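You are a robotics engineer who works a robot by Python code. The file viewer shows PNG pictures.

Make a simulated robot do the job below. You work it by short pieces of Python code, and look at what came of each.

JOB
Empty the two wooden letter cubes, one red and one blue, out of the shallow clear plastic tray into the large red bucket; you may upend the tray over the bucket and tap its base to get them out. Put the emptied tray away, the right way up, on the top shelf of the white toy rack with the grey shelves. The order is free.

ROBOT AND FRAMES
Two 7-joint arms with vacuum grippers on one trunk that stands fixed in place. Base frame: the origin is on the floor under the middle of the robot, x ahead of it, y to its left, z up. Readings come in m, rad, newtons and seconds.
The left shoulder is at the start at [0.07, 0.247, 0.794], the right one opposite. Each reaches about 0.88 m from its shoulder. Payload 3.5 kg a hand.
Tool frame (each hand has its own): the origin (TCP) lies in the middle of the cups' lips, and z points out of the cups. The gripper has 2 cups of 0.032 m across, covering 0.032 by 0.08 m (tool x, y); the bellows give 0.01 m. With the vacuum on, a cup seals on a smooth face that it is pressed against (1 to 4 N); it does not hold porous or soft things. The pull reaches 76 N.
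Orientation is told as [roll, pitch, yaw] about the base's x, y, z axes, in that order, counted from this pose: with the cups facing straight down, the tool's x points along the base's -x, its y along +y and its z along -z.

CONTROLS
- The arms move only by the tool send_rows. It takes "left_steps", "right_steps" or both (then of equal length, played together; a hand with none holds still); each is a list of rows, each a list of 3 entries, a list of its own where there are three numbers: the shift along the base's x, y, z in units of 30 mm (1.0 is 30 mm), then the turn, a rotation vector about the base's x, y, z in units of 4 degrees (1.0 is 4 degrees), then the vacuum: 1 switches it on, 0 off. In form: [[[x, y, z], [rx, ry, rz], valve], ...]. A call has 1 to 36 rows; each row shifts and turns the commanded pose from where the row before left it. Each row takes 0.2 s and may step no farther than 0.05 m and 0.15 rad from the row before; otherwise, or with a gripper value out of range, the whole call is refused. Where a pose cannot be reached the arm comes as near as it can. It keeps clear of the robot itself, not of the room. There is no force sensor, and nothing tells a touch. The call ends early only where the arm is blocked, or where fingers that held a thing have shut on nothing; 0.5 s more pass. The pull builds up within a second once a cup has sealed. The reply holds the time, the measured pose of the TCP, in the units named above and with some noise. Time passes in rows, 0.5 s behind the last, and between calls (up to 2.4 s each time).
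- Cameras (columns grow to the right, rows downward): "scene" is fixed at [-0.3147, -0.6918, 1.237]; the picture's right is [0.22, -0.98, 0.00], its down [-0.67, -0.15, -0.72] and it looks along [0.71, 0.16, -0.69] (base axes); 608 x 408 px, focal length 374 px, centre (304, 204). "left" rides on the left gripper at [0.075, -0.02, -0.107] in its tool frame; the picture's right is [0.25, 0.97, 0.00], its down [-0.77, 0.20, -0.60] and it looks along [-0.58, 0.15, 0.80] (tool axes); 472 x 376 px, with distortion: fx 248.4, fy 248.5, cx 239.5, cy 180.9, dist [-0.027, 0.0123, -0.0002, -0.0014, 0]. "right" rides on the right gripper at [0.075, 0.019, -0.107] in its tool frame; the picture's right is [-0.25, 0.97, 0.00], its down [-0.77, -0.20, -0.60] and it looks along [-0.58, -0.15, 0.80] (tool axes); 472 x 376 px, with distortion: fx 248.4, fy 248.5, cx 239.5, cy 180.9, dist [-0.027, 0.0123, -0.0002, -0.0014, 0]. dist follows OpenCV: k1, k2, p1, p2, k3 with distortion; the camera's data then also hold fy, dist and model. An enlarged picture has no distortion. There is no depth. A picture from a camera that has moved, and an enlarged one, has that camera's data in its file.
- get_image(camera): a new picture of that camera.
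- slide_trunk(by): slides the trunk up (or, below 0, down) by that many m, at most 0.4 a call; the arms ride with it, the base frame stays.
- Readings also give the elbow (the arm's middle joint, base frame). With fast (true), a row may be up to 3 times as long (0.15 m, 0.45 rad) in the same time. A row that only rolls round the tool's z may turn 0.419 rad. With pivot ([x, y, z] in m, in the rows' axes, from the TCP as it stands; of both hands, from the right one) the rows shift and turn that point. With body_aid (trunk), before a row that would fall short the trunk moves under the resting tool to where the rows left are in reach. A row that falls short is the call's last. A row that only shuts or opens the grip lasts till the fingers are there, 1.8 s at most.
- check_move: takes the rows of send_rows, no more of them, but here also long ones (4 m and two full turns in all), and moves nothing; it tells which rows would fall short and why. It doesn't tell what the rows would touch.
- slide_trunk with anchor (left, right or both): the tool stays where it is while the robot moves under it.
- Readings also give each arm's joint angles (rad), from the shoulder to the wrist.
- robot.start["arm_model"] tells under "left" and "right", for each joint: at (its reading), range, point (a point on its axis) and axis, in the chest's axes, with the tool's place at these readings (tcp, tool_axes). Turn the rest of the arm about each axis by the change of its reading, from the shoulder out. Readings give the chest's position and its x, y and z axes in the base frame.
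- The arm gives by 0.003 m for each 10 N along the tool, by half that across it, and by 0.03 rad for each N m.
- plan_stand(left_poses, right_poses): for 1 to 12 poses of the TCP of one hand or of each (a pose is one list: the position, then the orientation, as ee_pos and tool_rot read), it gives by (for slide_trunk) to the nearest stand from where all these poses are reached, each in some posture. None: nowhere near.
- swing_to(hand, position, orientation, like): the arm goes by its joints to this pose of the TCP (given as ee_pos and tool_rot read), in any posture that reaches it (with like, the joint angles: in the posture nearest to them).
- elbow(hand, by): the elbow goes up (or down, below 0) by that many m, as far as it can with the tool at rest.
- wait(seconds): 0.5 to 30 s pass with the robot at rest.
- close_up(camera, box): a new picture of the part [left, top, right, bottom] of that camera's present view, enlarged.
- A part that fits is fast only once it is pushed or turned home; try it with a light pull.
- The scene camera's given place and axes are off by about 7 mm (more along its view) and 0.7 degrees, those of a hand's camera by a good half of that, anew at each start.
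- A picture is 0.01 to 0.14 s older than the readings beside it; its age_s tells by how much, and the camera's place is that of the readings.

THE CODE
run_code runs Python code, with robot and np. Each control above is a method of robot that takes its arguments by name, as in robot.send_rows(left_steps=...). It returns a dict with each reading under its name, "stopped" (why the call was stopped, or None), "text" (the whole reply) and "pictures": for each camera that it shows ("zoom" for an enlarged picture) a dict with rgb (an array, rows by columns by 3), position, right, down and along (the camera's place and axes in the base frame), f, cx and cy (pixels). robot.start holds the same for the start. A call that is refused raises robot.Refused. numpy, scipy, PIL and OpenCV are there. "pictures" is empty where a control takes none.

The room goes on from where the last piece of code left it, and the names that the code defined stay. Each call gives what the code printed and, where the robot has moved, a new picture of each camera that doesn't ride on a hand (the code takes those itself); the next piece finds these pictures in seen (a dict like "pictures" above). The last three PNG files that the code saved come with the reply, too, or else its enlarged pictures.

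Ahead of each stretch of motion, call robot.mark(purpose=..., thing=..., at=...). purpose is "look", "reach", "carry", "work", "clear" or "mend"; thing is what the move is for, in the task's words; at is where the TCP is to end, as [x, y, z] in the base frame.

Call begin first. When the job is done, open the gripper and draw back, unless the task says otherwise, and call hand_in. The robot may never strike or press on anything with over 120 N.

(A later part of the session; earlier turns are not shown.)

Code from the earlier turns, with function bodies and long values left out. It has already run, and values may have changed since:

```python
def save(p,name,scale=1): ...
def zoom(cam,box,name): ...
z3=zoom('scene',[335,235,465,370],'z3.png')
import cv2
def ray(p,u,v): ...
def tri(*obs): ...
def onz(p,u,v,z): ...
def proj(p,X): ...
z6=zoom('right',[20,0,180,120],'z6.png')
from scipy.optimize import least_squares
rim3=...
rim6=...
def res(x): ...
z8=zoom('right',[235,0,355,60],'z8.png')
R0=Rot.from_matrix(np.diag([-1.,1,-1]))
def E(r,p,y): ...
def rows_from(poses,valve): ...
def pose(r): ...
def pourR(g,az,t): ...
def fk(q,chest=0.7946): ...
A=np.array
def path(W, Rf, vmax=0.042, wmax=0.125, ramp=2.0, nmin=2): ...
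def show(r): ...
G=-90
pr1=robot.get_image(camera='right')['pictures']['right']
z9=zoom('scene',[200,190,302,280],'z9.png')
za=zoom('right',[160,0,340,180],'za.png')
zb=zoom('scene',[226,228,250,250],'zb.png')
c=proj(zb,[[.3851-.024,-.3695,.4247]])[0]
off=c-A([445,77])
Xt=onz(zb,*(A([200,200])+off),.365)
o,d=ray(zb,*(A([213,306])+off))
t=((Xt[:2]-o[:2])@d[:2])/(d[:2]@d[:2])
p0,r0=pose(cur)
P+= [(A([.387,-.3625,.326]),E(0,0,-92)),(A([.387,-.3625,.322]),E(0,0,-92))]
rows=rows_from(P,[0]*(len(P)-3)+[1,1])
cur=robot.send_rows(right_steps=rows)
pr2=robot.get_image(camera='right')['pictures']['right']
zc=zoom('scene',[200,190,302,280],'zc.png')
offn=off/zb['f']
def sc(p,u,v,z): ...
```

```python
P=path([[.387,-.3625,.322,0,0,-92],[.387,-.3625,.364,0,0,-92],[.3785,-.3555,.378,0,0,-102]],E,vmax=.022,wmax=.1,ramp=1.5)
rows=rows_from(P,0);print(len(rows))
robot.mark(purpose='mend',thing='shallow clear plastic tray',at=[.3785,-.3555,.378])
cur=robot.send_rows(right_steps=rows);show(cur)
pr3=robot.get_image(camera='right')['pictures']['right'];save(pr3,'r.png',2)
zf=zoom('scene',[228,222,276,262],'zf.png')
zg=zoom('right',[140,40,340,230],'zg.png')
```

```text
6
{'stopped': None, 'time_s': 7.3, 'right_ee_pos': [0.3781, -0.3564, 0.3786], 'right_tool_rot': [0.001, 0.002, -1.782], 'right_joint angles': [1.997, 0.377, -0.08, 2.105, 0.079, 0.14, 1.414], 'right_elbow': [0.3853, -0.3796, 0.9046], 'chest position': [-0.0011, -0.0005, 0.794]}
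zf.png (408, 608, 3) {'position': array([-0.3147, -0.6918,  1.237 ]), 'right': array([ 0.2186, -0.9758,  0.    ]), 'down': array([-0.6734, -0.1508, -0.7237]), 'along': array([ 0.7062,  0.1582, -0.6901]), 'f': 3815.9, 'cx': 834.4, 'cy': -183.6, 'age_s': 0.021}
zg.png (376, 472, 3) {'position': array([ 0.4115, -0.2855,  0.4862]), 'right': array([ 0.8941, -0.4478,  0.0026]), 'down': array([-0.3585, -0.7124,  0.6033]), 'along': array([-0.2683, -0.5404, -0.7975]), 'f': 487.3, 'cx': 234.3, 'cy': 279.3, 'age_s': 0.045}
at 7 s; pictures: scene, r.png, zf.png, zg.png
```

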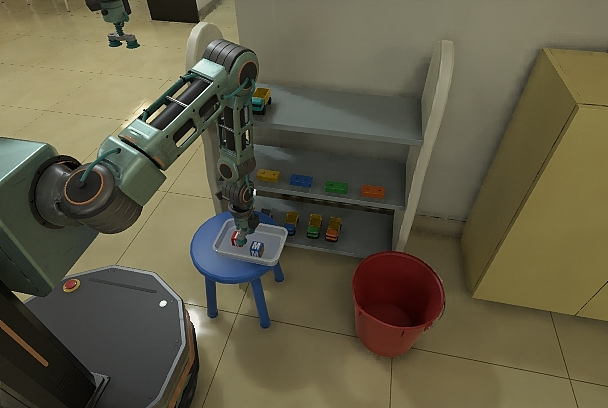

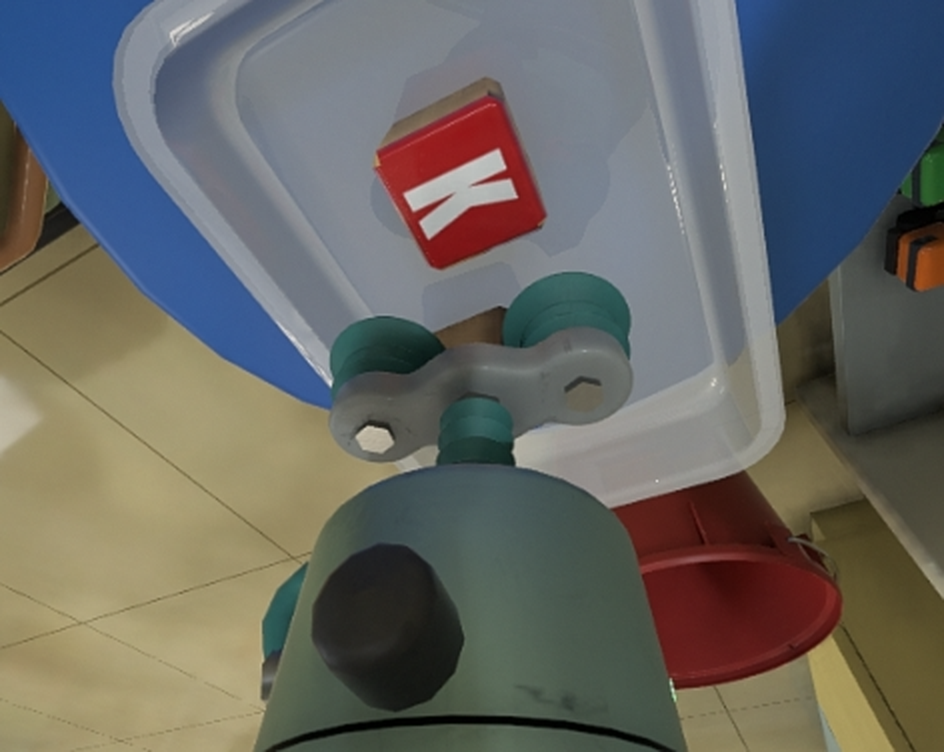

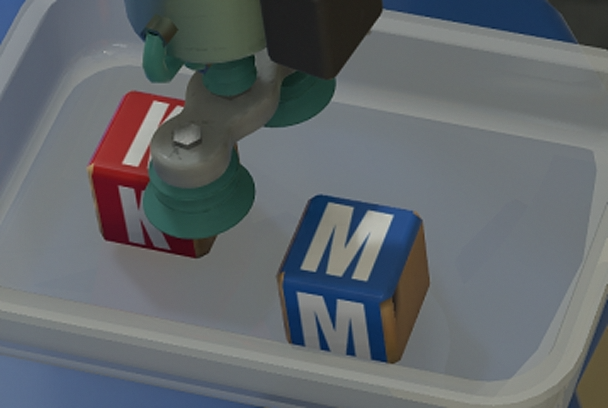

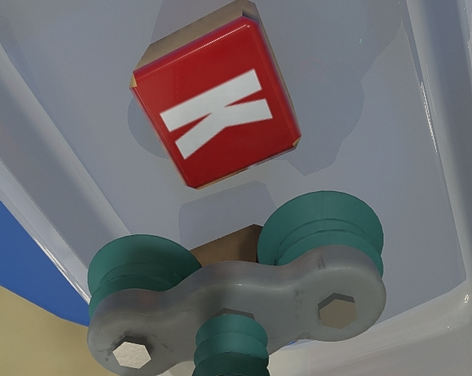

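```python
p,r=pose(cur);Rm=(r*R0).as_matrix()
cups=[p+s*.024*Rm[:,1] for s in(-1,1)];print(cups)
print('K',tri((za,231,76),(zg,253,69)),tri((za,157,145),(zg,186,160)),tri((za,145,97),(zg,160,114)),tri((za,238,124),(zg,272,118)))
print('scene cup',proj(zf,cups[0]),A([199,198])+offn*zf['f'])
print('red',[onz(zg,*uv,.358) for uv in [(132,76),(250,13),(301,140),(190,189)]])
print('blue bottom',[onz(zg,*uv,.327) for uv in [(192,250),(254,224)]])
print('blue top (scene)',[sc(zf,*uv,.358) for uv in [(310,195),(421,210),(391,300),(277,277)]])
print('floor edge',[onz(pr3,u/2,v/2,.327) for u,v in [(250,150),(370,310),(640,100),(710,350)]])
im=zg['rgb'].copy();th=np.linspace(0,2*np.pi,60)
for c in cups:
    for z,col in((p[2],(255,255,0)),(.36,(0,255,0)),(.327,(255,0,255))):
        q=proj(zg,np.c_[c[0]+.016*np.cos(th),c[1]+.016*np.sin(th),np.full(60,z)])
        cv2.polylines(im,[q.round().astype(np.int32)],True,col,1)
save({'rgb':im},'o.png',2)
```

```text
[array([ 0.35463332, -0.35136867,  0.378576  ]), array([ 0.40156668, -0.36143133,  0.378624  ])]
K (array([ 0.403 , -0.3112,  0.3767]), [0.0004, 0.0004]) (array([ 0.3789, -0.3232,  0.374 ]), [0.0008, 0.0008]) (array([ 0.3795, -0.3108,  0.3743]), [0.0006, 0.0006]) (array([ 0.4022, -0.3229,  0.3757]), [0.0004, 0.0004])
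scene cup [[200.5072003  222.82222905]] [197.8307146 216.970902 ]
red [array([ 0.3741, -0.3037,  0.358 ]), array([ 0.4065, -0.3043,  0.358 ]), array([ 0.4058, -0.3381,  0.358 ]), array([ 0.3716, -0.3373,  0.358 ])]
blue bottom [array([ 0.3496, -0.3731,  0.327 ]), array([ 0.3763, -0.3733,  0.327 ])]
blue top (scene) [array([ 0.3811, -0.3739,  0.358 ]), array([ 0.3827, -0.4082,  0.358 ]), array([ 0.3479, -0.4097,  0.358 ]), array([ 0.3488, -0.3743,  0.358 ])]
floor edge [array([ 0.3319, -0.2896,  0.327 ]), array([ 0.3325, -0.3535,  0.327 ]), array([ 0.4422, -0.3294,  0.327 ]), array([ 0.4427, -0.4295,  0.327 ])]
at 7 s; pictures: o.png
```

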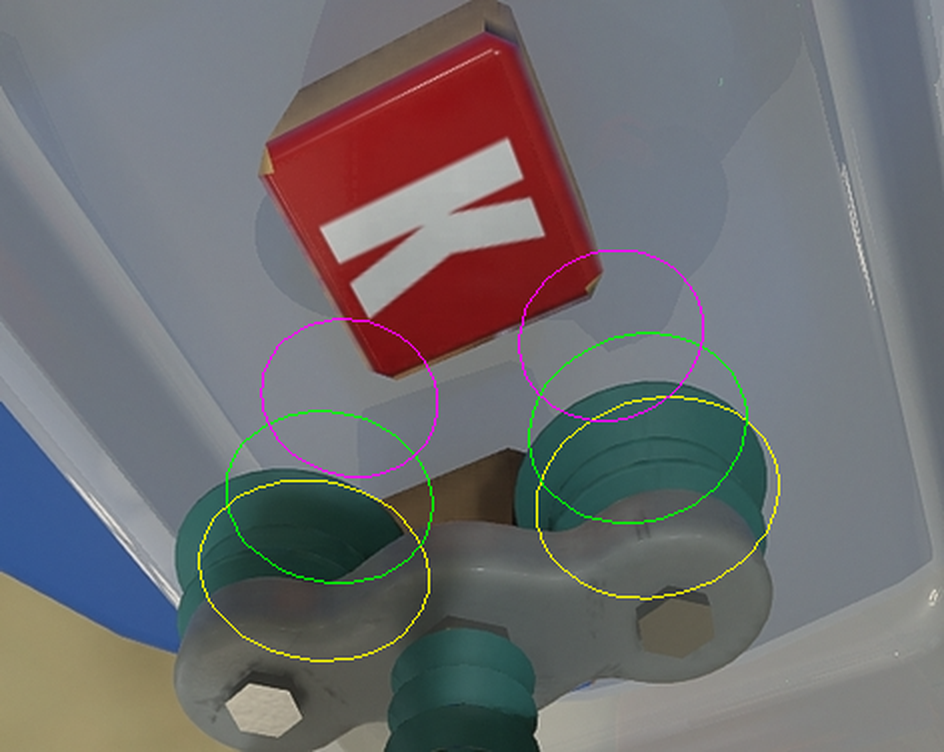

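```python
Rg=E(0,0,-102)
P=[(A([.3785,-.3555,.378]),Rg)]+[(A([.3795,-.356,z]),Rg) for z in (.368,.352,.337,.327,.322)]
robot.mark(purpose='reach',thing='shallow clear plastic tray',at=[.3795,-.356,.322])
cur=robot.send_rows(right_steps=rows_from(P,[0,0,0,1,1]));show(cur)
pr4=robot.get_image(camera='right')['pictures']['right'];save(pr4,'r.png',2)
zh=zoom('scene',[210,205,294,270],'zh.png')
```

```text
{'stopped': None, 'time_s': 8.6, 'right_ee_pos': [0.379, -0.3543, 0.325], 'right_tool_rot': [-0.001, 0.0, -1.78], 'right_joint angles': [1.826, 0.379, -0.037, 1.979, 0.058, 0.169, 1.412], 'right_elbow': [0.4008, -0.3781, 0.8481], 'chest position': [-0.0014, -0.0, 0.7942]}
zh.png (408, 608, 3) {'position': array([-0.3147, -0.6918,  1.237 ]), 'right': array([ 0.2186, -0.9758,  0.    ]), 'down': array([-0.6734, -0.1508, -0.7237]), 'along': array([ 0.7062,  0.1582, -0.6901]), 'f': 2348.3, 'cx': 630.4, 'cy': -6.3, 'age_s': 0.025}
at 9 s; pictures: scene, r.png, zh.png
```

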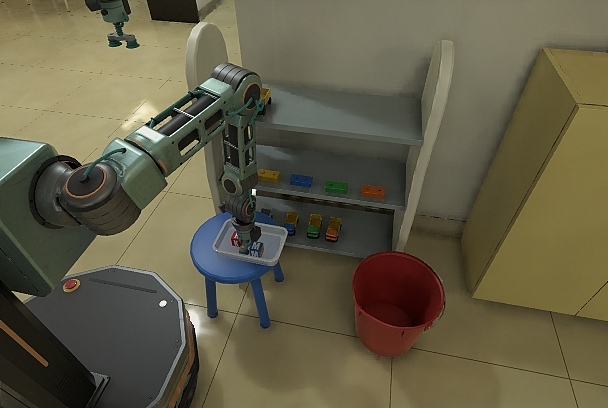

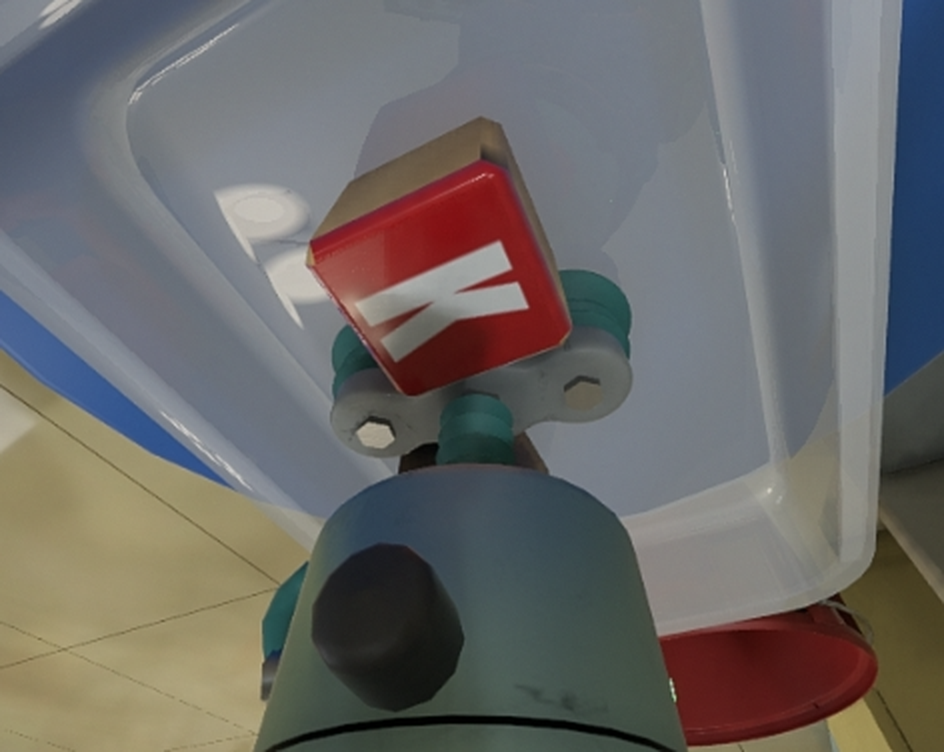

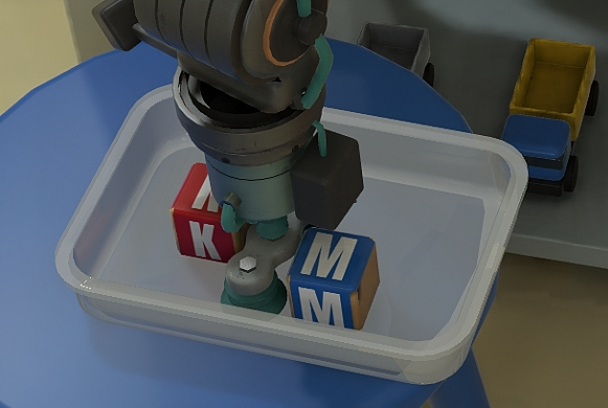

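```python
r=robot.get_image(camera='right');print(r['text']);pr5=r['pictures']['right'];print(pr5['position'],pr4['position'])
for a,b in [((231,76),(500,239)),((238,124),(528,307)),((145,97),(354,304)),((157,145),(396,363))]:
    print(tri((za,*a),(pr4,b[0]/2-.25,b[1]/2-.25)))
im=np.vstack([np.hstack([p['rgb'][125:245,150:330] for p in (pr1,pr3)]),np.hstack([p['rgb'][125:245,150:330] for p in (pr4,pr5)])])
save({'rgb':im},'o.png',3)
zi=zoom('scene',[232,232,268,260],'zi.png')
```

```text
taken
[ 0.4132 -0.2862  0.4307] [ 0.4132 -0.2862  0.4307]
(array([ 0.4029, -0.3125,  0.365 ]), [0.0003, 0.0003])
(array([ 0.402 , -0.3251,  0.364 ]), [0.0002, 0.0002])
(array([ 0.3779, -0.312 ,  0.3641]), [0.0007, 0.0007])
(array([ 0.3771, -0.3251,  0.3634]), [0.0007, 0.0007])
zi.png (408, 608, 3) {'position': array([-0.3147, -0.6918,  1.237 ]), 'right': array([ 0.2186, -0.9758,  0.    ]), 'down': array([-0.6734, -0.1508, -0.7237]), 'along': array([ 0.7062,  0.1582, -0.6901]), 'f': 5451.3, 'cx': 1090.9, 'cy': -408.0, 'age_s': 0.025}
at 9 s; pictures: o.png, zi.png
```

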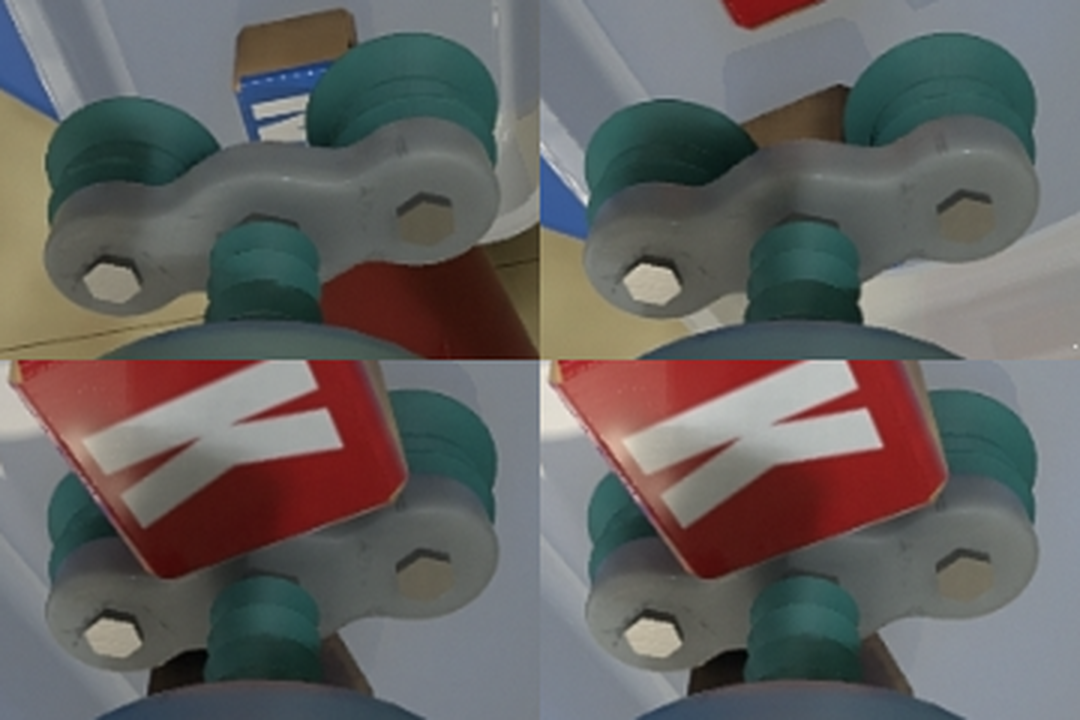

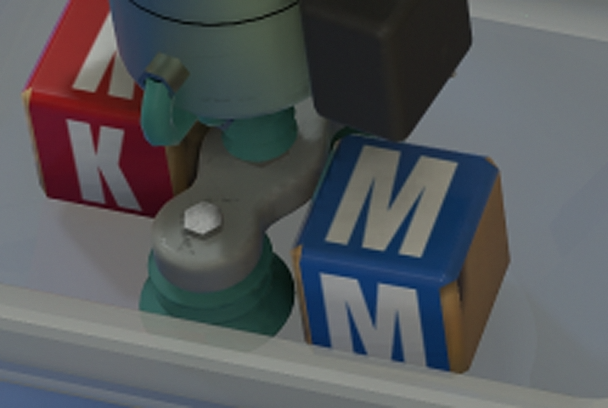

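```python
P=[(A([.3795,-.356,z]),Rg) for z in (.322,.319)]
cur=robot.send_rows(right_steps=rows_from(P,1));show(cur)
pr5=robot.get_image(camera='right')['pictures']['right']
P=path([[.3795,-.356,.319,0,0,-102],[.3795,-.356,.345,0,0,-102],[.3795,-.372,.38,0,0,-102]],E,vmax=.02)
robot.mark(purpose='carry',thing='shallow clear plastic tray',at=[.374,-.823,.43])
cur=robot.send_rows(right_steps=rows_from(P,1));show(cur)
pr6=robot.get_image(camera='right')['pictures']['right']
save({'rgb':np.hstack([pr5['rgb'],pr6['rgb']])},'r.png',1.5)
zh=zoom('scene',[200,190,312,280],'zh.png')
```

```text
{'stopped': None, 'time_s': 9.1, 'right_ee_pos': [0.379, -0.3543, 0.3246], 'right_tool_rot': [-0.001, 0.002, -1.78], 'right_joint angles': [1.824, 0.379, -0.037, 1.976, 0.056, 0.168, 1.412], 'right_elbow': [0.3989, -0.3806, 0.8463], 'chest position': [-0.0016, 0.0011, 0.7954]}
{'stopped': None, 'time_s': 10.7, 'right_ee_pos': [0.3785, -0.3722, 0.3785], 'right_tool_rot': [-0.002, 0.0, -1.779], 'right_joint angles': [2.004, 0.396, -0.12, 2.084, 0.051, 0.113, 1.375], 'right_elbow': [0.3812, -0.3904, 0.9039], 'chest position': [0.001, -0.0006, 0.7942]}
zh.png (408, 608, 3) {'position': array([-0.3147, -0.6918,  1.237 ]), 'right': array([ 0.2186, -0.9758,  0.    ]), 'down': array([-0.6734, -0.1508, -0.7237]), 'along': array([ 0.7062,  0.1582, -0.6901]), 'f': 1696.0, 'cx': 521.6, 'cy': 63.5, 'age_s': 0.046}
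at 11 s; pictures: scene, r.png, zh.png
```

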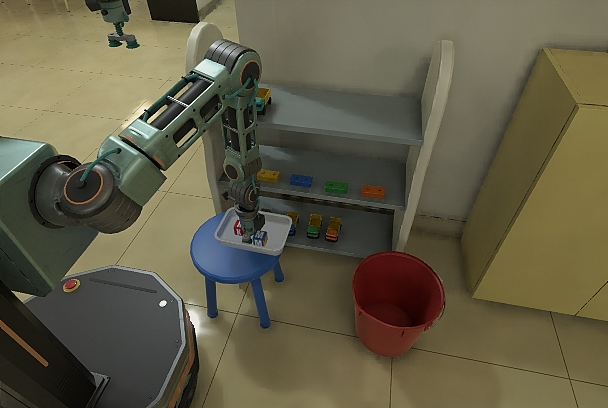

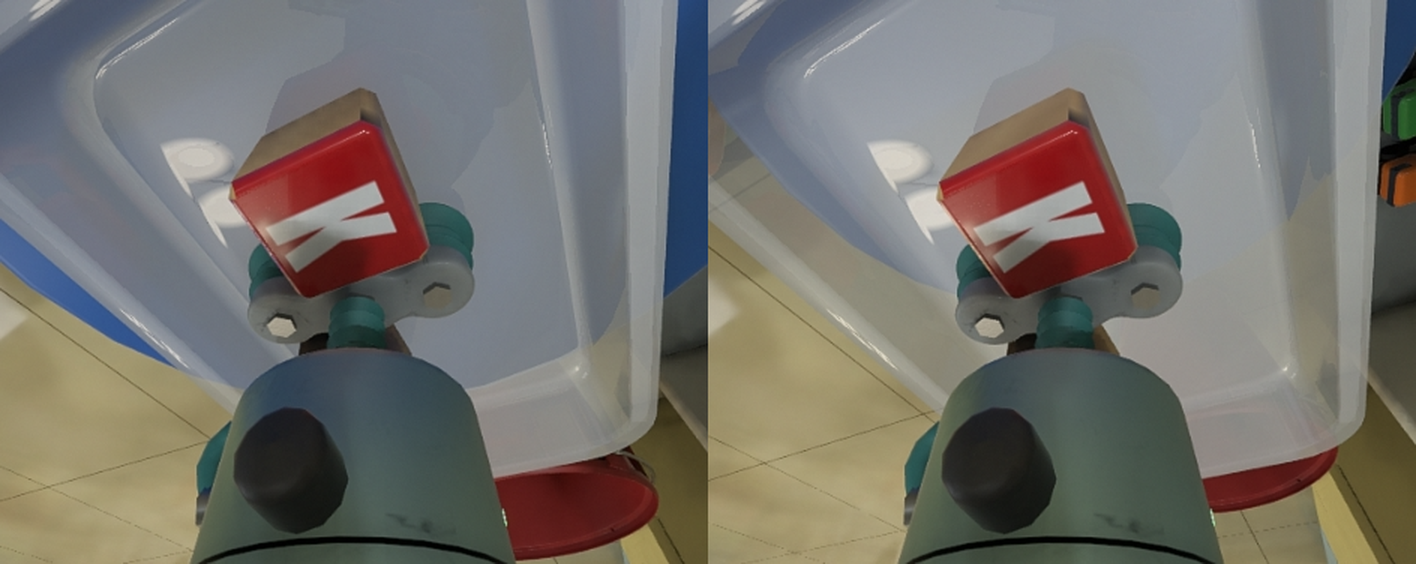

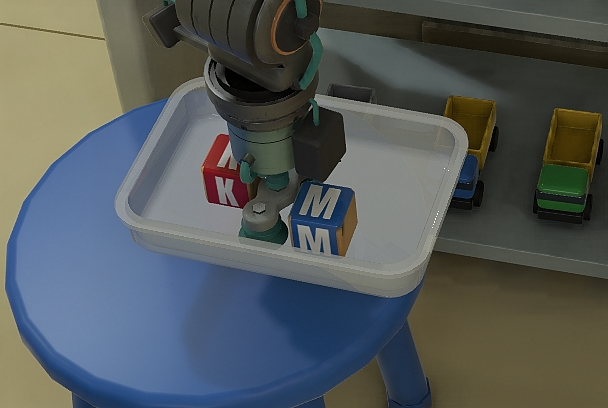

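```python
obs=[(z3,[A(q)+offn*z3['f'] for q in rim3]),(z6,rim6),(pr3,A([(640,560),(700,548),(760,545),(810,562),(838,595),(835,630),(790,665),(740,682),(680,687)])/2),(pr4,A([(870,650),(876,680),(830,718),(760,740),(700,746)])/2)]
def res(x): return [np.hypot(*((lambda o,d:o+d*(x[2]-o[2])/d[2])(*ray(p,u,v))[:2]-x[:2]))-x[3] for p,pts in obs for u,v in pts]
s=least_squares(res,[.4,-.8,.28,.14]);print(s.x,np.round(s.fun,3))
bx,by=s.x[:2]+.018*A([.5,-.866]);print(bx,by)
W=[[.3795,-.372,.38,-102,0,0],[.38,-.56,.40,-100,-25,0],[bx,by+.03,.40,-96,-57,12],[bx,by,.40,-95,-60,40],[bx,by,.415,-100,-60,90],[bx,by,.48,-100.5,-60,130]]
P=path(W,pourR,vmax=.042,wmax=.12)
rows=rows_from(P,1);print(len(rows),robot.check_move(right_steps=rows)['text'])
for p,r in P: print(p.round(3),np.degrees(np.arccos(np.clip(r.as_matrix()[2,2],-1,1))).round())
```

```text
[ 0.37464544 -0.82599836  0.26430981  0.13992424] [-0.005 -0.003  0.001  0.003  0.003  0.006  0.002  0.002  0.    -0.002
 -0.003 -0.003 -0.002 -0.002 -0.    -0.    -0.002 -0.002 -0.003 -0.006
 -0.005 -0.005 -0.004 -0.002 -0.001  0.004  0.011  0.01   0.01   0.
 -0.007  0.     0.009  0.01  -0.004 -0.005 -0.005  0.001  0.004 -0.002]
0.38364543602023937 -0.8415863637370826
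30 every row is in reach
[ 0.38  -0.372  0.38 ] 0.0
[ 0.38  -0.382  0.382] 0.0
[ 0.38  -0.413  0.386] 0.0
[ 0.38  -0.454  0.392] 0.0
[ 0.38  -0.496  0.397] 0.0
[ 0.38  -0.537  0.4  ] 0.0
[ 0.38  -0.579  0.4  ] 0.0
[ 0.381 -0.621  0.4  ] 1.0
[ 0.381 -0.662  0.4  ] 2.0
[ 0.382 -0.704  0.4  ] 3.0
[ 0.383 -0.746  0.4  ] 6.0
[ 0.383 -0.787  0.4  ] 9.0
[ 0.384 -0.818  0.4  ] 14.0
[ 0.384 -0.829  0.4  ] 21.0
[ 0.384 -0.836  0.4  ] 28.0
[ 0.384 -0.84   0.4  ] 35.0
[ 0.384 -0.842  0.4  ] 42.0
[ 0.384 -0.842  0.401] 48.0
[ 0.384 -0.842  0.402] 55.0
[ 0.384 -0.842  0.403] 62.0
[ 0.384 -0.842  0.406] 69.0
[ 0.384 -0.842  0.408] 75.0
[ 0.384 -0.842  0.411] 82.0
[ 0.384 -0.842  0.415] 89.0
[ 0.384 -0.842  0.419] 96.0
[ 0.384 -0.842  0.428] 103.0
[ 0.384 -0.842  0.438] 110.0
[ 0.384 -0.842  0.451] 116.0
[ 0.384 -0.842  0.465] 123.0
[ 0.384 -0.842  0.476] 128.0
[ 0.384 -0.842  0.48 ] 130.0
at 11 s; pictures: scene
```

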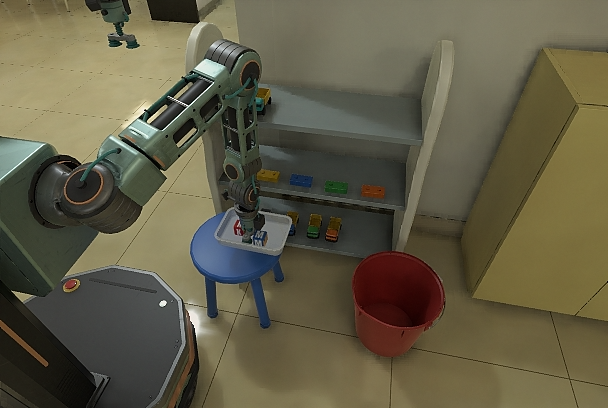

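```python
robot.mark(purpose='work',thing='upend the tray over the large red bucket',at=[float(bx),float(by),.48])
cur=robot.send_rows(right_steps=rows);show(cur)
pr7=robot.get_image(camera='right')['pictures']['right'];save(pr7,'r.png',2)
zh=zoom('scene',[310,200,470,360],'zh.png')
```

```text
{'stopped': None, 'time_s': 17.0, 'right_ee_pos': [0.3836, -0.843, 0.4803], 'right_tool_rot': [2.276, 0.132, -2.505], 'right_joint angles': [0.771, 0.93, 0.646, 0.513, -0.056, 1.655, 1.737], 'right_elbow': [0.2098, -0.5234, 0.614], 'chest position': [0.0, 0.0004, 0.7947]}
zh.png (408, 608, 3) {'position': array([-0.3147, -0.6918,  1.237 ]), 'right': array([ 0.2186, -0.9758,  0.    ]), 'down': array([-0.6734, -0.1508, -0.7237]), 'along': array([ 0.7062,  0.1582, -0.6901]), 'f': 954.0, 'cx': 84.7, 'cy': 10.2, 'age_s': 0.046}
at 17 s; pictures: scene, r.png, zh.png
```

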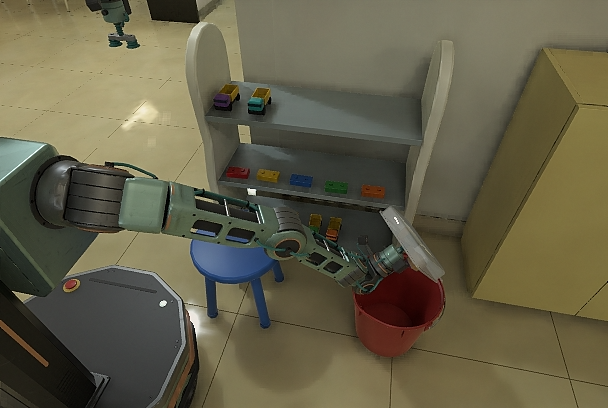

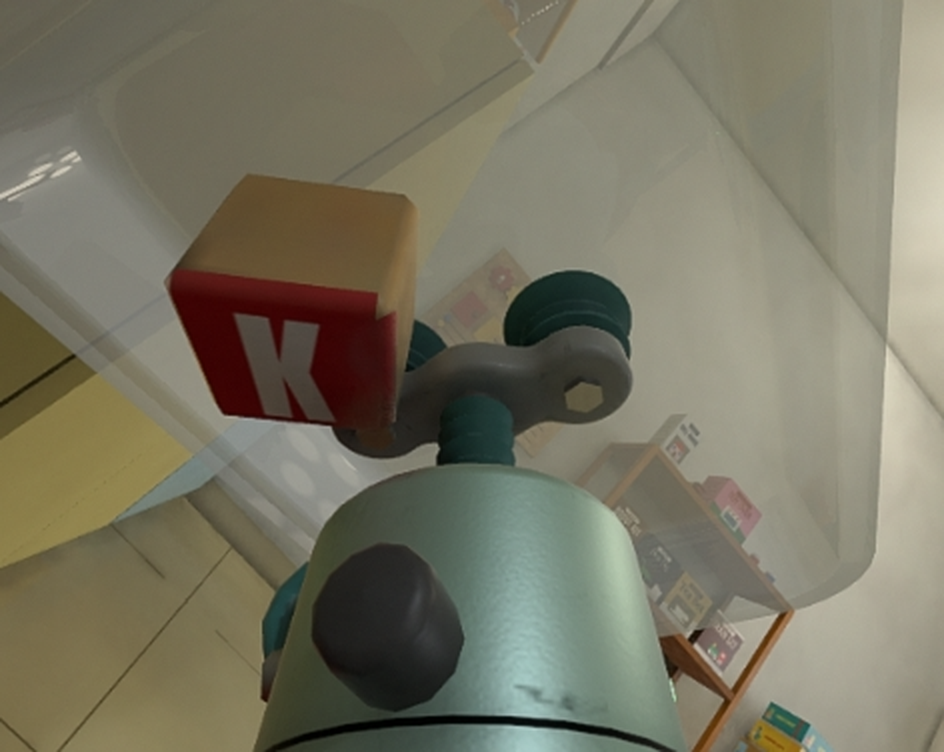

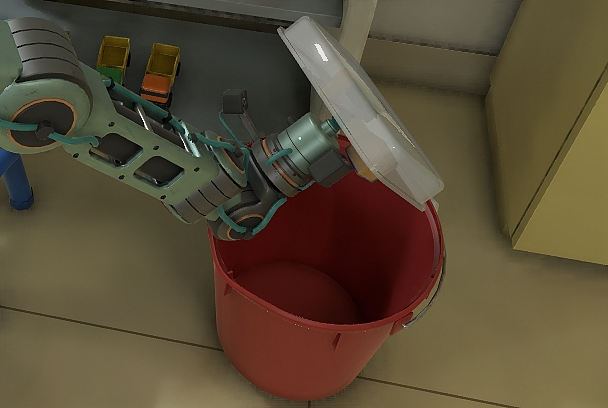

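```python
zi=zoom('scene',[380,235,450,290],'zi.png')
for tm,z,dr in ((145,.51,0),(150,.52,0),(155,.53,0),(150,.51,.02),(155,.515,.02),(160,.52,.02),(160,.52,0)):
    P=path([[bx,by,.48,-100.5,-60,130],[bx+dr*.5,by-dr*.866,z,-100.5,-60,tm]],pourR,wmax=.1)
    print(tm,z,dr,robot.check_move(right_steps=rows_from(P,1))['text'])
t,Rr,pts=fk(cur['right_joint angles']);print(t,pts.round(3))
# red cube in tool frame
p,r=pose(cur);Rm=(r*R0).as_matrix()
c=.0335
obj=A([[0,0,0],[c,0,0],[c,c,0],[0,c,0],[0,0,c],[c,0,c]])
img=A([[168,272],[392,296],[396,428],[222,414],[246,172],[415,195]])/2.
K=np.array([[248.4,0,239.5],[0,248.5,180.9],[0,0,1.]])
ok,rv,tv=cv2.solvePnP(obj,img,K,pr7['dist'],flags=cv2.SOLVEPNP_SQPNP)
C=np.c_[pr7['right'],pr7['down'],pr7['along']]
V=A([[i,j,k] for i in(0,c) for j in(0,c) for k in(0,c)])
Xw=(C@(cv2.Rodrigues(rv)[0]@V.T+tv)).T+pr7['position']
print(((Xw-p)@Rm).round(3),Xw.mean(0))
```

```text
zi.png (408, 608, 3) {'position': array([-0.3147, -0.6918,  1.237 ]), 'right': array([ 0.2186, -0.9758,  0.    ]), 'down': array([-0.6734, -0.1508, -0.7237]), 'along': array([ 0.7062,  0.1582, -0.6901]), 'f': 2775.2, 'cx': -519.4, 'cy': -230.0, 'age_s': 0.046}
145 0.51 0 right hand would fall short: row 3, 4 (row 3: the arm is stretched; short by 0.008 m and 0.087 rad; the last pose is in reach with the trunk moved by -0.15 m; with body_aid the robot looks for a place from which the rows are in reach)
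150 0.52 0 right hand would fall short: row 3, 4, 5 (row 3: the arm is stretched; short by 0.008 m and 0.087 rad; the last pose is in reach with the trunk moved by -0.2 m; with body_aid the robot looks for a place from which the rows are in reach)
155 0.53 0 right hand would fall short: row 3, 4, 5, 6 (row 3: the arm is stretched; short by 0.008 m and 0.087 rad; the last pose is in reach with the trunk moved by -0.2 m; with body_aid the robot looks for a place from which the rows are in reach)
150 0.51 0.02 right hand would fall short: row 2, 3, 4, 5 (row 2: the arm is stretched; short by 0.003 m and 0.035 rad; the last pose is in reach with the trunk moved by -0.1 m; with body_aid the robot looks for a place from which the rows are in reach)
155 0.515 0.02 right hand would fall short: row 2, 3, 4, 5, 6 (row 2: the arm is stretched; short by 0.003 m and 0.035 rad; the last pose is in reach with the trunk moved by -0.15 m; with body_aid the robot looks for a place from which the rows are in reach)
160 0.52 0.02 right hand would fall short: row 3, 4, 5, 6, 7 (row 3: the arm is stretched; short by 0.006 m and 0.087 rad; the last pose is in reach with the trunk moved by -0.2 m; with body_aid the robot looks for a place from which the rows are in reach)
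160 0.52 0 right hand would fall short: row 3, 4, 5, 6, 7 (row 3: the arm is stretched; short by 0.006 m and 0.087 rad; the last pose is in reach with the trunk moved by -0.25 m; with body_aid the robot looks for a place from which the rows are in reach)
[ 0.38346472 -0.84181233  0.48111564] [[ 0.07  -0.174  0.795]
 [ 0.07  -0.247  0.795]
 [ 0.115 -0.332  0.749]
 [ 0.211 -0.522  0.614]
 [ 0.288 -0.677  0.422]
 [ 0.31  -0.716  0.359]
 [ 0.332 -0.752  0.394]]
[[ 0.054 -0.033 -0.043]
 [ 0.058 -0.032 -0.01 ]
 [ 0.023 -0.046 -0.039]
 [ 0.027 -0.044 -0.005]
 [ 0.041 -0.002 -0.043]
 [ 0.046 -0.001 -0.01 ]
 [ 0.011 -0.014 -0.038]
 [ 0.015 -0.013 -0.005]] [ 0.41234627 -0.81742184  0.45179133]
at 17 s; pictures: scene, zi.png
```

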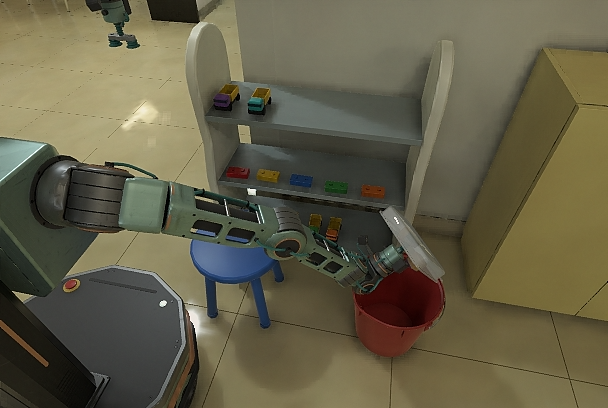

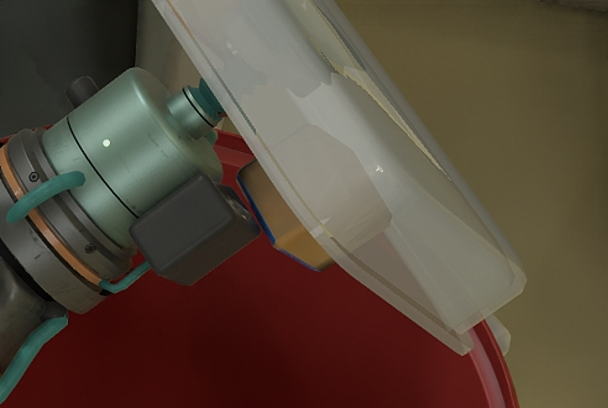

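```python
b2=A([bx,by])-.012*A([.5,-.866])
P=path([[bx,by,.48,-100.5,-60,130],[*b2,.478,-147,-60,130]],pourR,wmax=.13)
rows=rows_from(P,1);ck=robot.check_move(right_steps=rows)['text'];print(len(rows),ck)
print((P[-1][1]*R0).as_matrix().round(2))
assert ck.startswith('every')
robot.mark(purpose='work',thing='blue letter cube out of the tray into the bucket',at=[*map(float,b2),.478])
cur=robot.send_rows(right_steps=rows);show(cur)
pr8=robot.get_image(camera='right')['pictures']['right'];save(pr8,'r.png',2)
zh=zoom('scene',[310,200,470,360],'zh.png')
```

```text
9 every row is in reach
[[ 0.2  -0.9   0.38]
 [ 0.74 -0.12 -0.66]
 [ 0.64  0.42  0.64]]
{'stopped': None, 'time_s': 19.2, 'right_ee_pos': [0.3764, -0.8323, 0.4767], 'right_tool_rot': [2.558, 0.695, -1.841], 'right_joint angles': [0.717, 0.946, 0.623, 0.513, -0.468, 1.679, 2.201], 'right_elbow': [0.1997, -0.5234, 0.6084], 'chest position': [0.0, 0.0004, 0.7946]}
zh.png (408, 608, 3) {'position': array([-0.3147, -0.6918,  1.237 ]), 'right': array([ 0.2186, -0.9758,  0.    ]), 'down': array([-0.6734, -0.1508, -0.7237]), 'along': array([ 0.7062,  0.1582, -0.6901]), 'f': 954.0, 'cx': 84.7, 'cy': 10.2, 'age_s': 0.039}
at 20 s; pictures: scene, r.png, zh.png
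```

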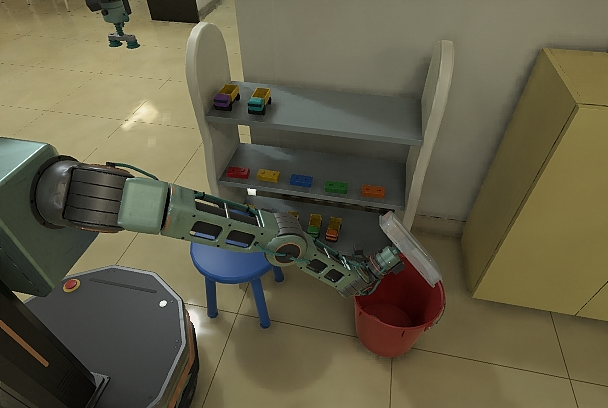

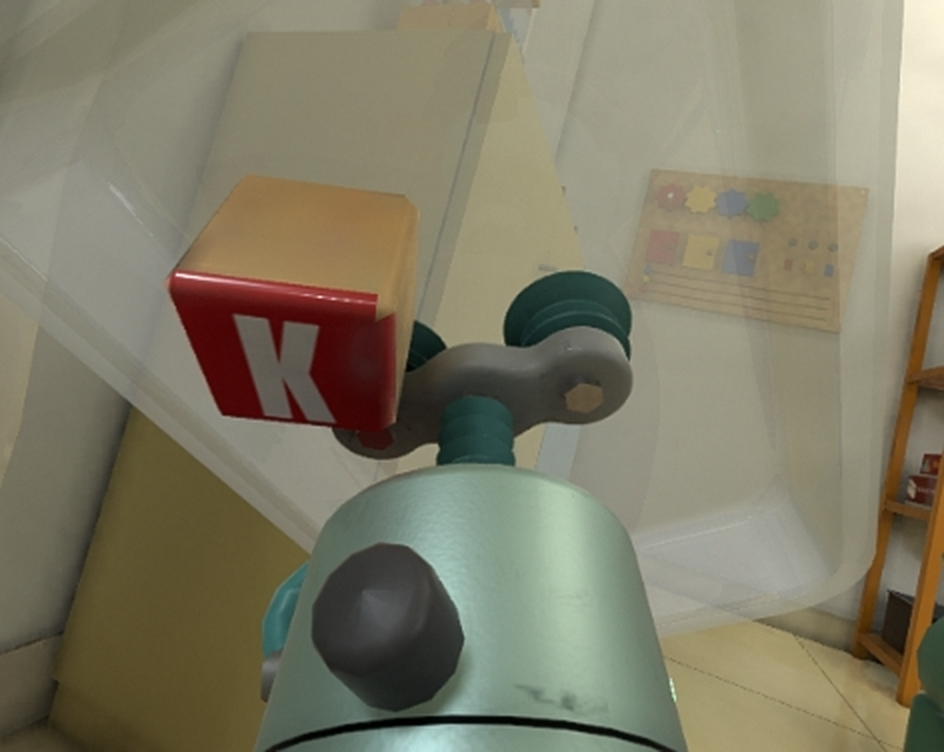

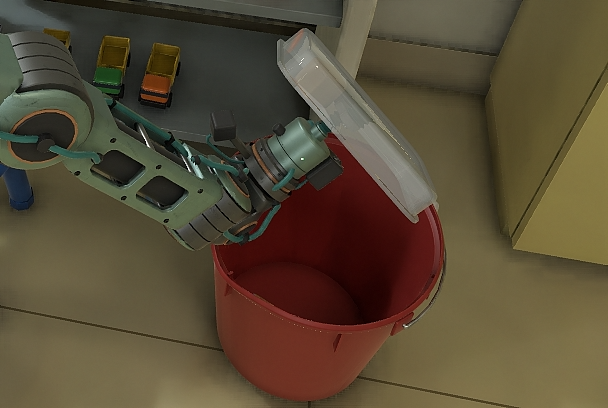

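```python
P=path([[*b2,.478,-147,-60,130],[*b2,.478,-52,-60,130]],pourR,wmax=.145)
rows=rows_from(P,1);ck=robot.check_move(right_steps=rows)['text'];print(len(rows),ck)
assert ck.startswith('every')
robot.mark(purpose='work',thing='red letter cube out of the tray into the bucket',at=[*map(float,b2),.478])
cur=robot.send_rows(right_steps=rows);show(cur)
pr8=robot.get_image(camera='right')['pictures']['right'];save(pr8,'r.png',2)
zh=zoom('scene',[310,200,470,360],'zh.png')
```

```text
14 every row is in reach
{'stopped': None, 'time_s': 23.1, 'right_ee_pos': [0.3775, -0.8311, 0.4775], 'right_tool_rot': [2.383, -0.493, -3.08], 'right_joint angles': [0.817, 0.913, 0.681, 0.565, 0.372, 1.7, 1.265], 'right_elbow': [0.2238, -0.5157, 0.6175], 'chest position': [-0.0001, 0.0006, 0.7952]}
zh.png (408, 608, 3) {'position': array([-0.3147, -0.6918,  1.237 ]), 'right': array([ 0.2186, -0.9758,  0.    ]), 'down': array([-0.6734, -0.1508, -0.7237]), 'along': array([ 0.7062,  0.1582, -0.6901]), 'f': 954.0, 'cx': 84.7, 'cy': 10.2, 'age_s': 0.044}
at 23 s; pictures: scene, r.png, zh.png
```

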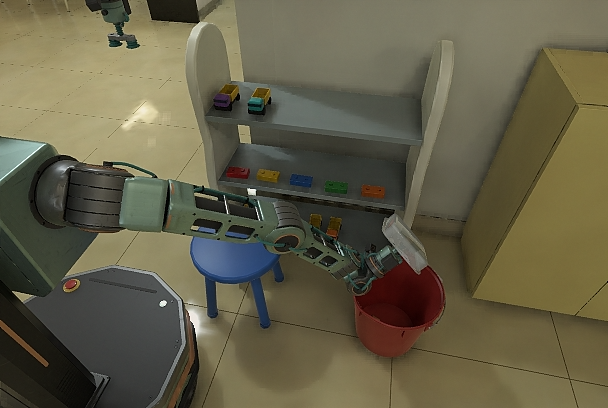

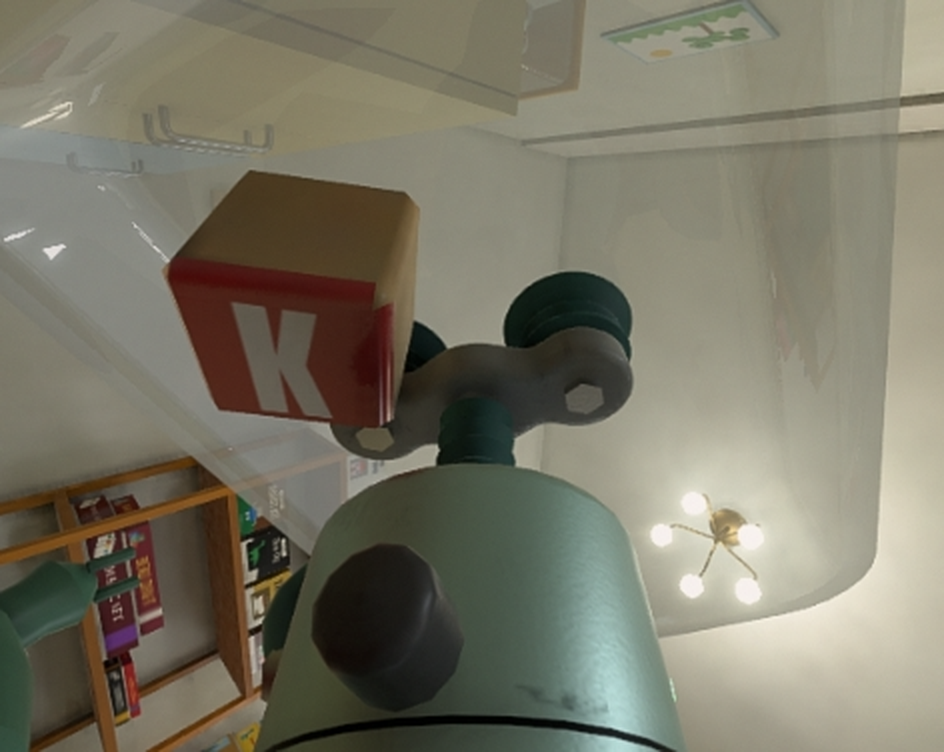

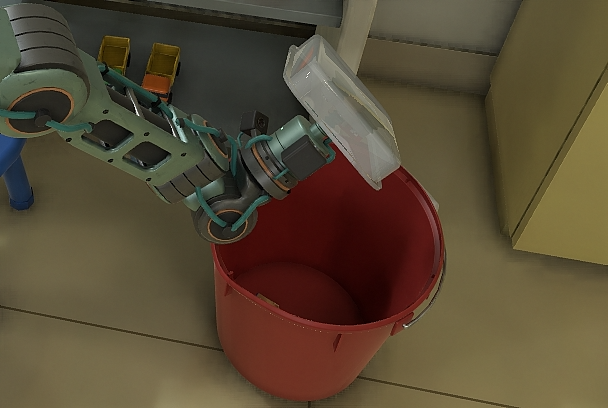

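```python
zj=zoom('right',[40,60,260,250],'zj.png');save(zj,'zj.png',2)
zk=zoom('scene',[360,290,420,335],'zk.png')
def pnp(pic,obj,img):
    ok,rv,tv=cv2.solvePnP(A(obj,float),A(img,float),K,pic['dist'],flags=cv2.SOLVEPNP_SQPNP)
    rv,tv=cv2.solvePnPRefineLM(A(obj,float),A(img,float),K,pic['dist'],rv,tv)
    e=cv2.projectPoints(A(obj,float),rv,tv,K,pic['dist'])[0][:,0]-img
    Ct=np.c_[[-.254,.967,0],[-.771,-.202,-.604],[-.584,-.154,.797]]
    return ((Ct@(cv2.Rodrigues(rv)[0]@V.T+tv)).T+[.075,.019,-.107]).round(4),np.abs(e).max()
print(pnp(pr4,obj,A([[304,248],[503,152],[574,335],[407,398],[346,182],[493,113]])/2.))
print(pnp(pr8,obj,A([[163,259],[392,284],[395,425],[219,409],[249,168],[420,192]])/2.))
```

```text
zj.png (376, 472, 3) {'position': array([ 0.4067, -0.7417,  0.3855]), 'right': array([0.0493, 0.707 , 0.7055]), 'down': array([-0.967 ,  0.2104, -0.1434]), 'along': array([-0.2498, -0.6751,  0.6942]), 'f': 486.7, 'cx': 413.1, 'cy': 239.4, 'age_s': 0.035}
zk.png (408, 608, 3) {'position': array([-0.3147, -0.6918,  1.237 ]), 'right': array([ 0.2186, -0.9758,  0.    ]), 'down': array([-0.6734, -0.1508, -0.7237]), 'along': array([ 0.7062,  0.1582, -0.6901]), 'f': 3391.9, 'cx': -475.7, 'cy': -779.7, 'age_s': 0.044}
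(array([[ 0.0508, -0.0156, -0.0349],
       [ 0.0502, -0.0165, -0.0014],
       [ 0.0178, -0.0102, -0.0353],
       [ 0.0172, -0.0112, -0.0019],
       [ 0.0561,  0.0175, -0.0339],
       [ 0.0555,  0.0166, -0.0004],
       [ 0.0231,  0.0228, -0.0343],
       [ 0.0225,  0.0219, -0.0009]]), np.float64(0.8032236318177723))
(array([[ 0.0561, -0.0338, -0.0401],
       [ 0.059 , -0.0319, -0.0068],
       [ 0.025 , -0.0459, -0.0366],
       [ 0.028 , -0.044 , -0.0033],
       [ 0.0439, -0.0026, -0.0408],
       [ 0.0468, -0.0007, -0.0075],
       [ 0.0128, -0.0147, -0.0373],
       [ 0.0158, -0.0128, -0.004 ]]), np.float64(1.3952985607196382))
at 23 s; pictures: zj.png, zk.png
```

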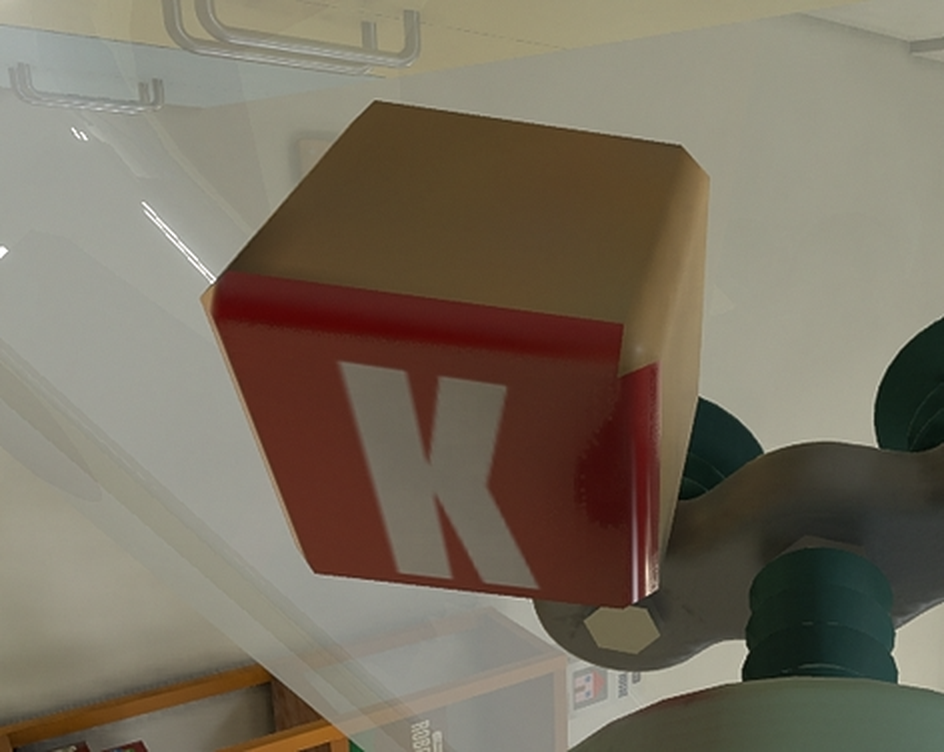

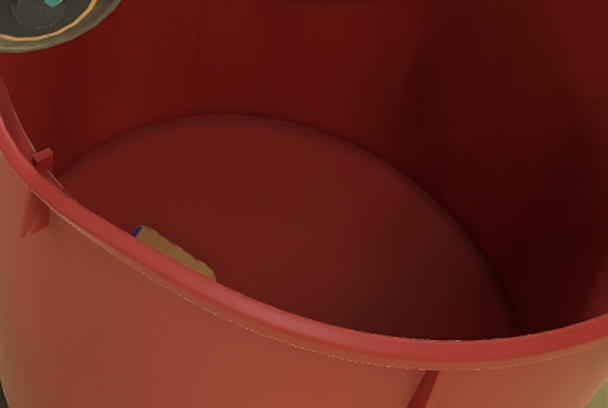

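```python
P=path([[*b2,.478,-52,-60,130],[*b2,.478,-10,-60,130]],pourR,wmax=.145)
rows=rows_from(P,1);ck=robot.check_move(right_steps=rows)['text'];print(len(rows),ck)
assert ck.startswith('every')
robot.mark(purpose='work',thing='red letter cube out of the tray into the bucket',at=[*map(float,b2),.478])
cur=robot.send_rows(right_steps=rows);show(cur)
pr9=robot.get_image(camera='right')['pictures']['right'];save(pr9,'r.png',2)
zh=zoom('scene',[310,200,470,360],'zh.png')
```

```text
8 every row is in reach
{'stopped': None, 'time_s': 25.1, 'right_ee_pos': [0.3774, -0.8318, 0.4759], 'right_tool_rot': [2.933, -0.861, 2.362], 'right_joint angles': [0.744, 0.836, 0.73, 0.401, 0.616, 1.618, 0.756], 'right_elbow': [0.226, -0.4961, 0.5905], 'chest position': [-0.0001, 0.0006, 0.7952]}
zh.png (408, 608, 3) {'position': array([-0.3147, -0.6918,  1.237 ]), 'right': array([ 0.2186, -0.9758,  0.    ]), 'down': array([-0.6734, -0.1508, -0.7237]), 'along': array([ 0.7062,  0.1582, -0.6901]), 'f': 954.0, 'cx': 84.7, 'cy': 10.2, 'age_s': 0.049}
at 25 s; pictures: scene, r.png, zh.png
```

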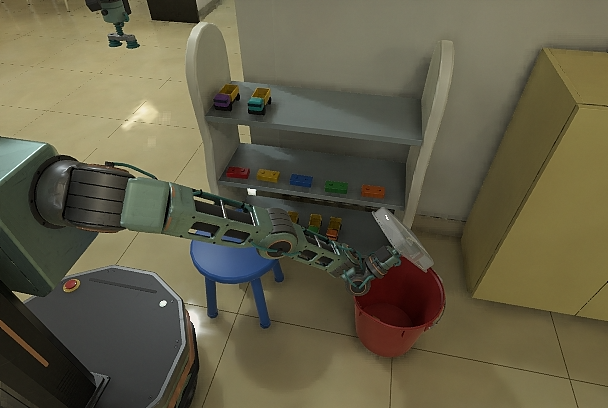

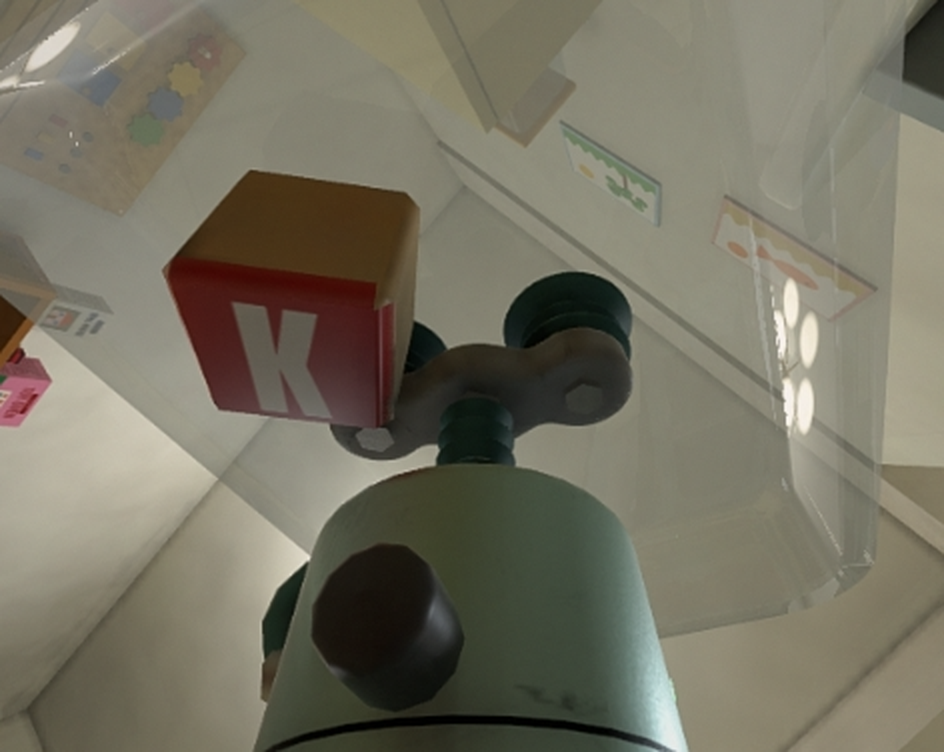

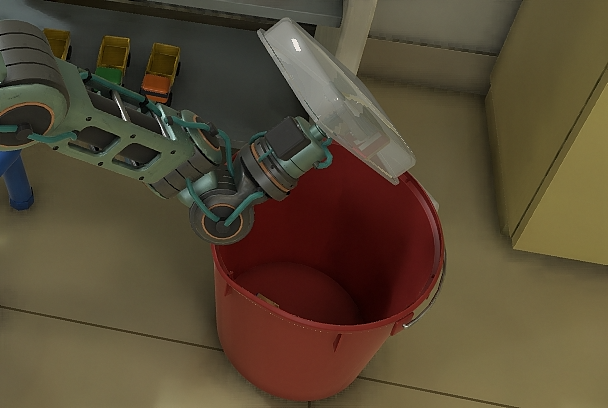

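```python
pt=dict(pr9);pt.update(position=A([.075,.019,-.107]),right=A([-.254,.967,0]),down=A([-.771,-.202,-.604]),along=A([-.584,-.154,.797]))
print('floor edge near',[onz(pt,u/2,v/2,-.001)[:2] for u,v in [(135,160),(200,240),(300,365),(365,470)]])
print('floor edge end',[onz(pt,u/2,v/2,-.001)[:2] for u,v in [(150,75),(245,5)]])
print('floor edge far',[onz(pt,u/2,v/2,-.001)[:2] for u,v in [(695,20),(765,470)]])
print('rim outer near',[onz(pt,u/2,v/2,-.035)[:2] for u,v in [(0,280),(305,552)]])
print('rim outer far',[onz(pt,u/2,v/2,-.035)[:2] for u,v in [(902,0),(876,550),(800,612),(665,636)]])
zl=zoom('right',[150,140,270,240],'zl.png');im=np.clip((zl['rgb']/255.)**.6*255,0,255).astype('uint8');save({'rgb':im},'zl.png',2)
zm=zoom('scene',[365,225,440,285],'zm.png')
```

```text
floor edge near [array([ 0.0658, -0.0568]), array([ 0.047 , -0.0539]), array([ 0.0085, -0.0484]), array([-0.0356, -0.048 ])]
floor edge end [array([ 0.0783, -0.044 ]), array([ 0.0833, -0.0211])]
floor edge far [array([0.0612, 0.055 ]), array([-0.0689,  0.0772])]
rim outer near [array([ 0.0583, -0.0662]), array([-0.0259, -0.054 ])]
rim outer far [array([0.0615, 0.0673]), array([-0.0637,  0.0898]), array([-0.0938,  0.0747]), array([-0.0988,  0.0347])]
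zl.png (376, 472, 3) {'position': array([ 0.3853, -0.7831,  0.3527]), 'right': array([0.6547, 0.6838, 0.3225]), 'down': array([-0.7508,  0.6377,  0.1718]), 'along': array([-0.0882, -0.3546,  0.9308]), 'f': 931.4, 'cx': 346.8, 'cy': 153.7, 'age_s': 0.04}
zm.png (408, 608, 3) {'position': array([-0.3147, -0.6918,  1.237 ]), 'right': array([ 0.2186, -0.9758,  0.    ]), 'down': array([-0.6734, -0.1508, -0.7237]), 'along': array([ 0.7062,  0.1582, -0.6901]), 'f': 2544.0, 'cx': -365.8, 'cy': -142.8, 'age_s': 0.049}
at 25 s; pictures: zl.png, zm.png
```

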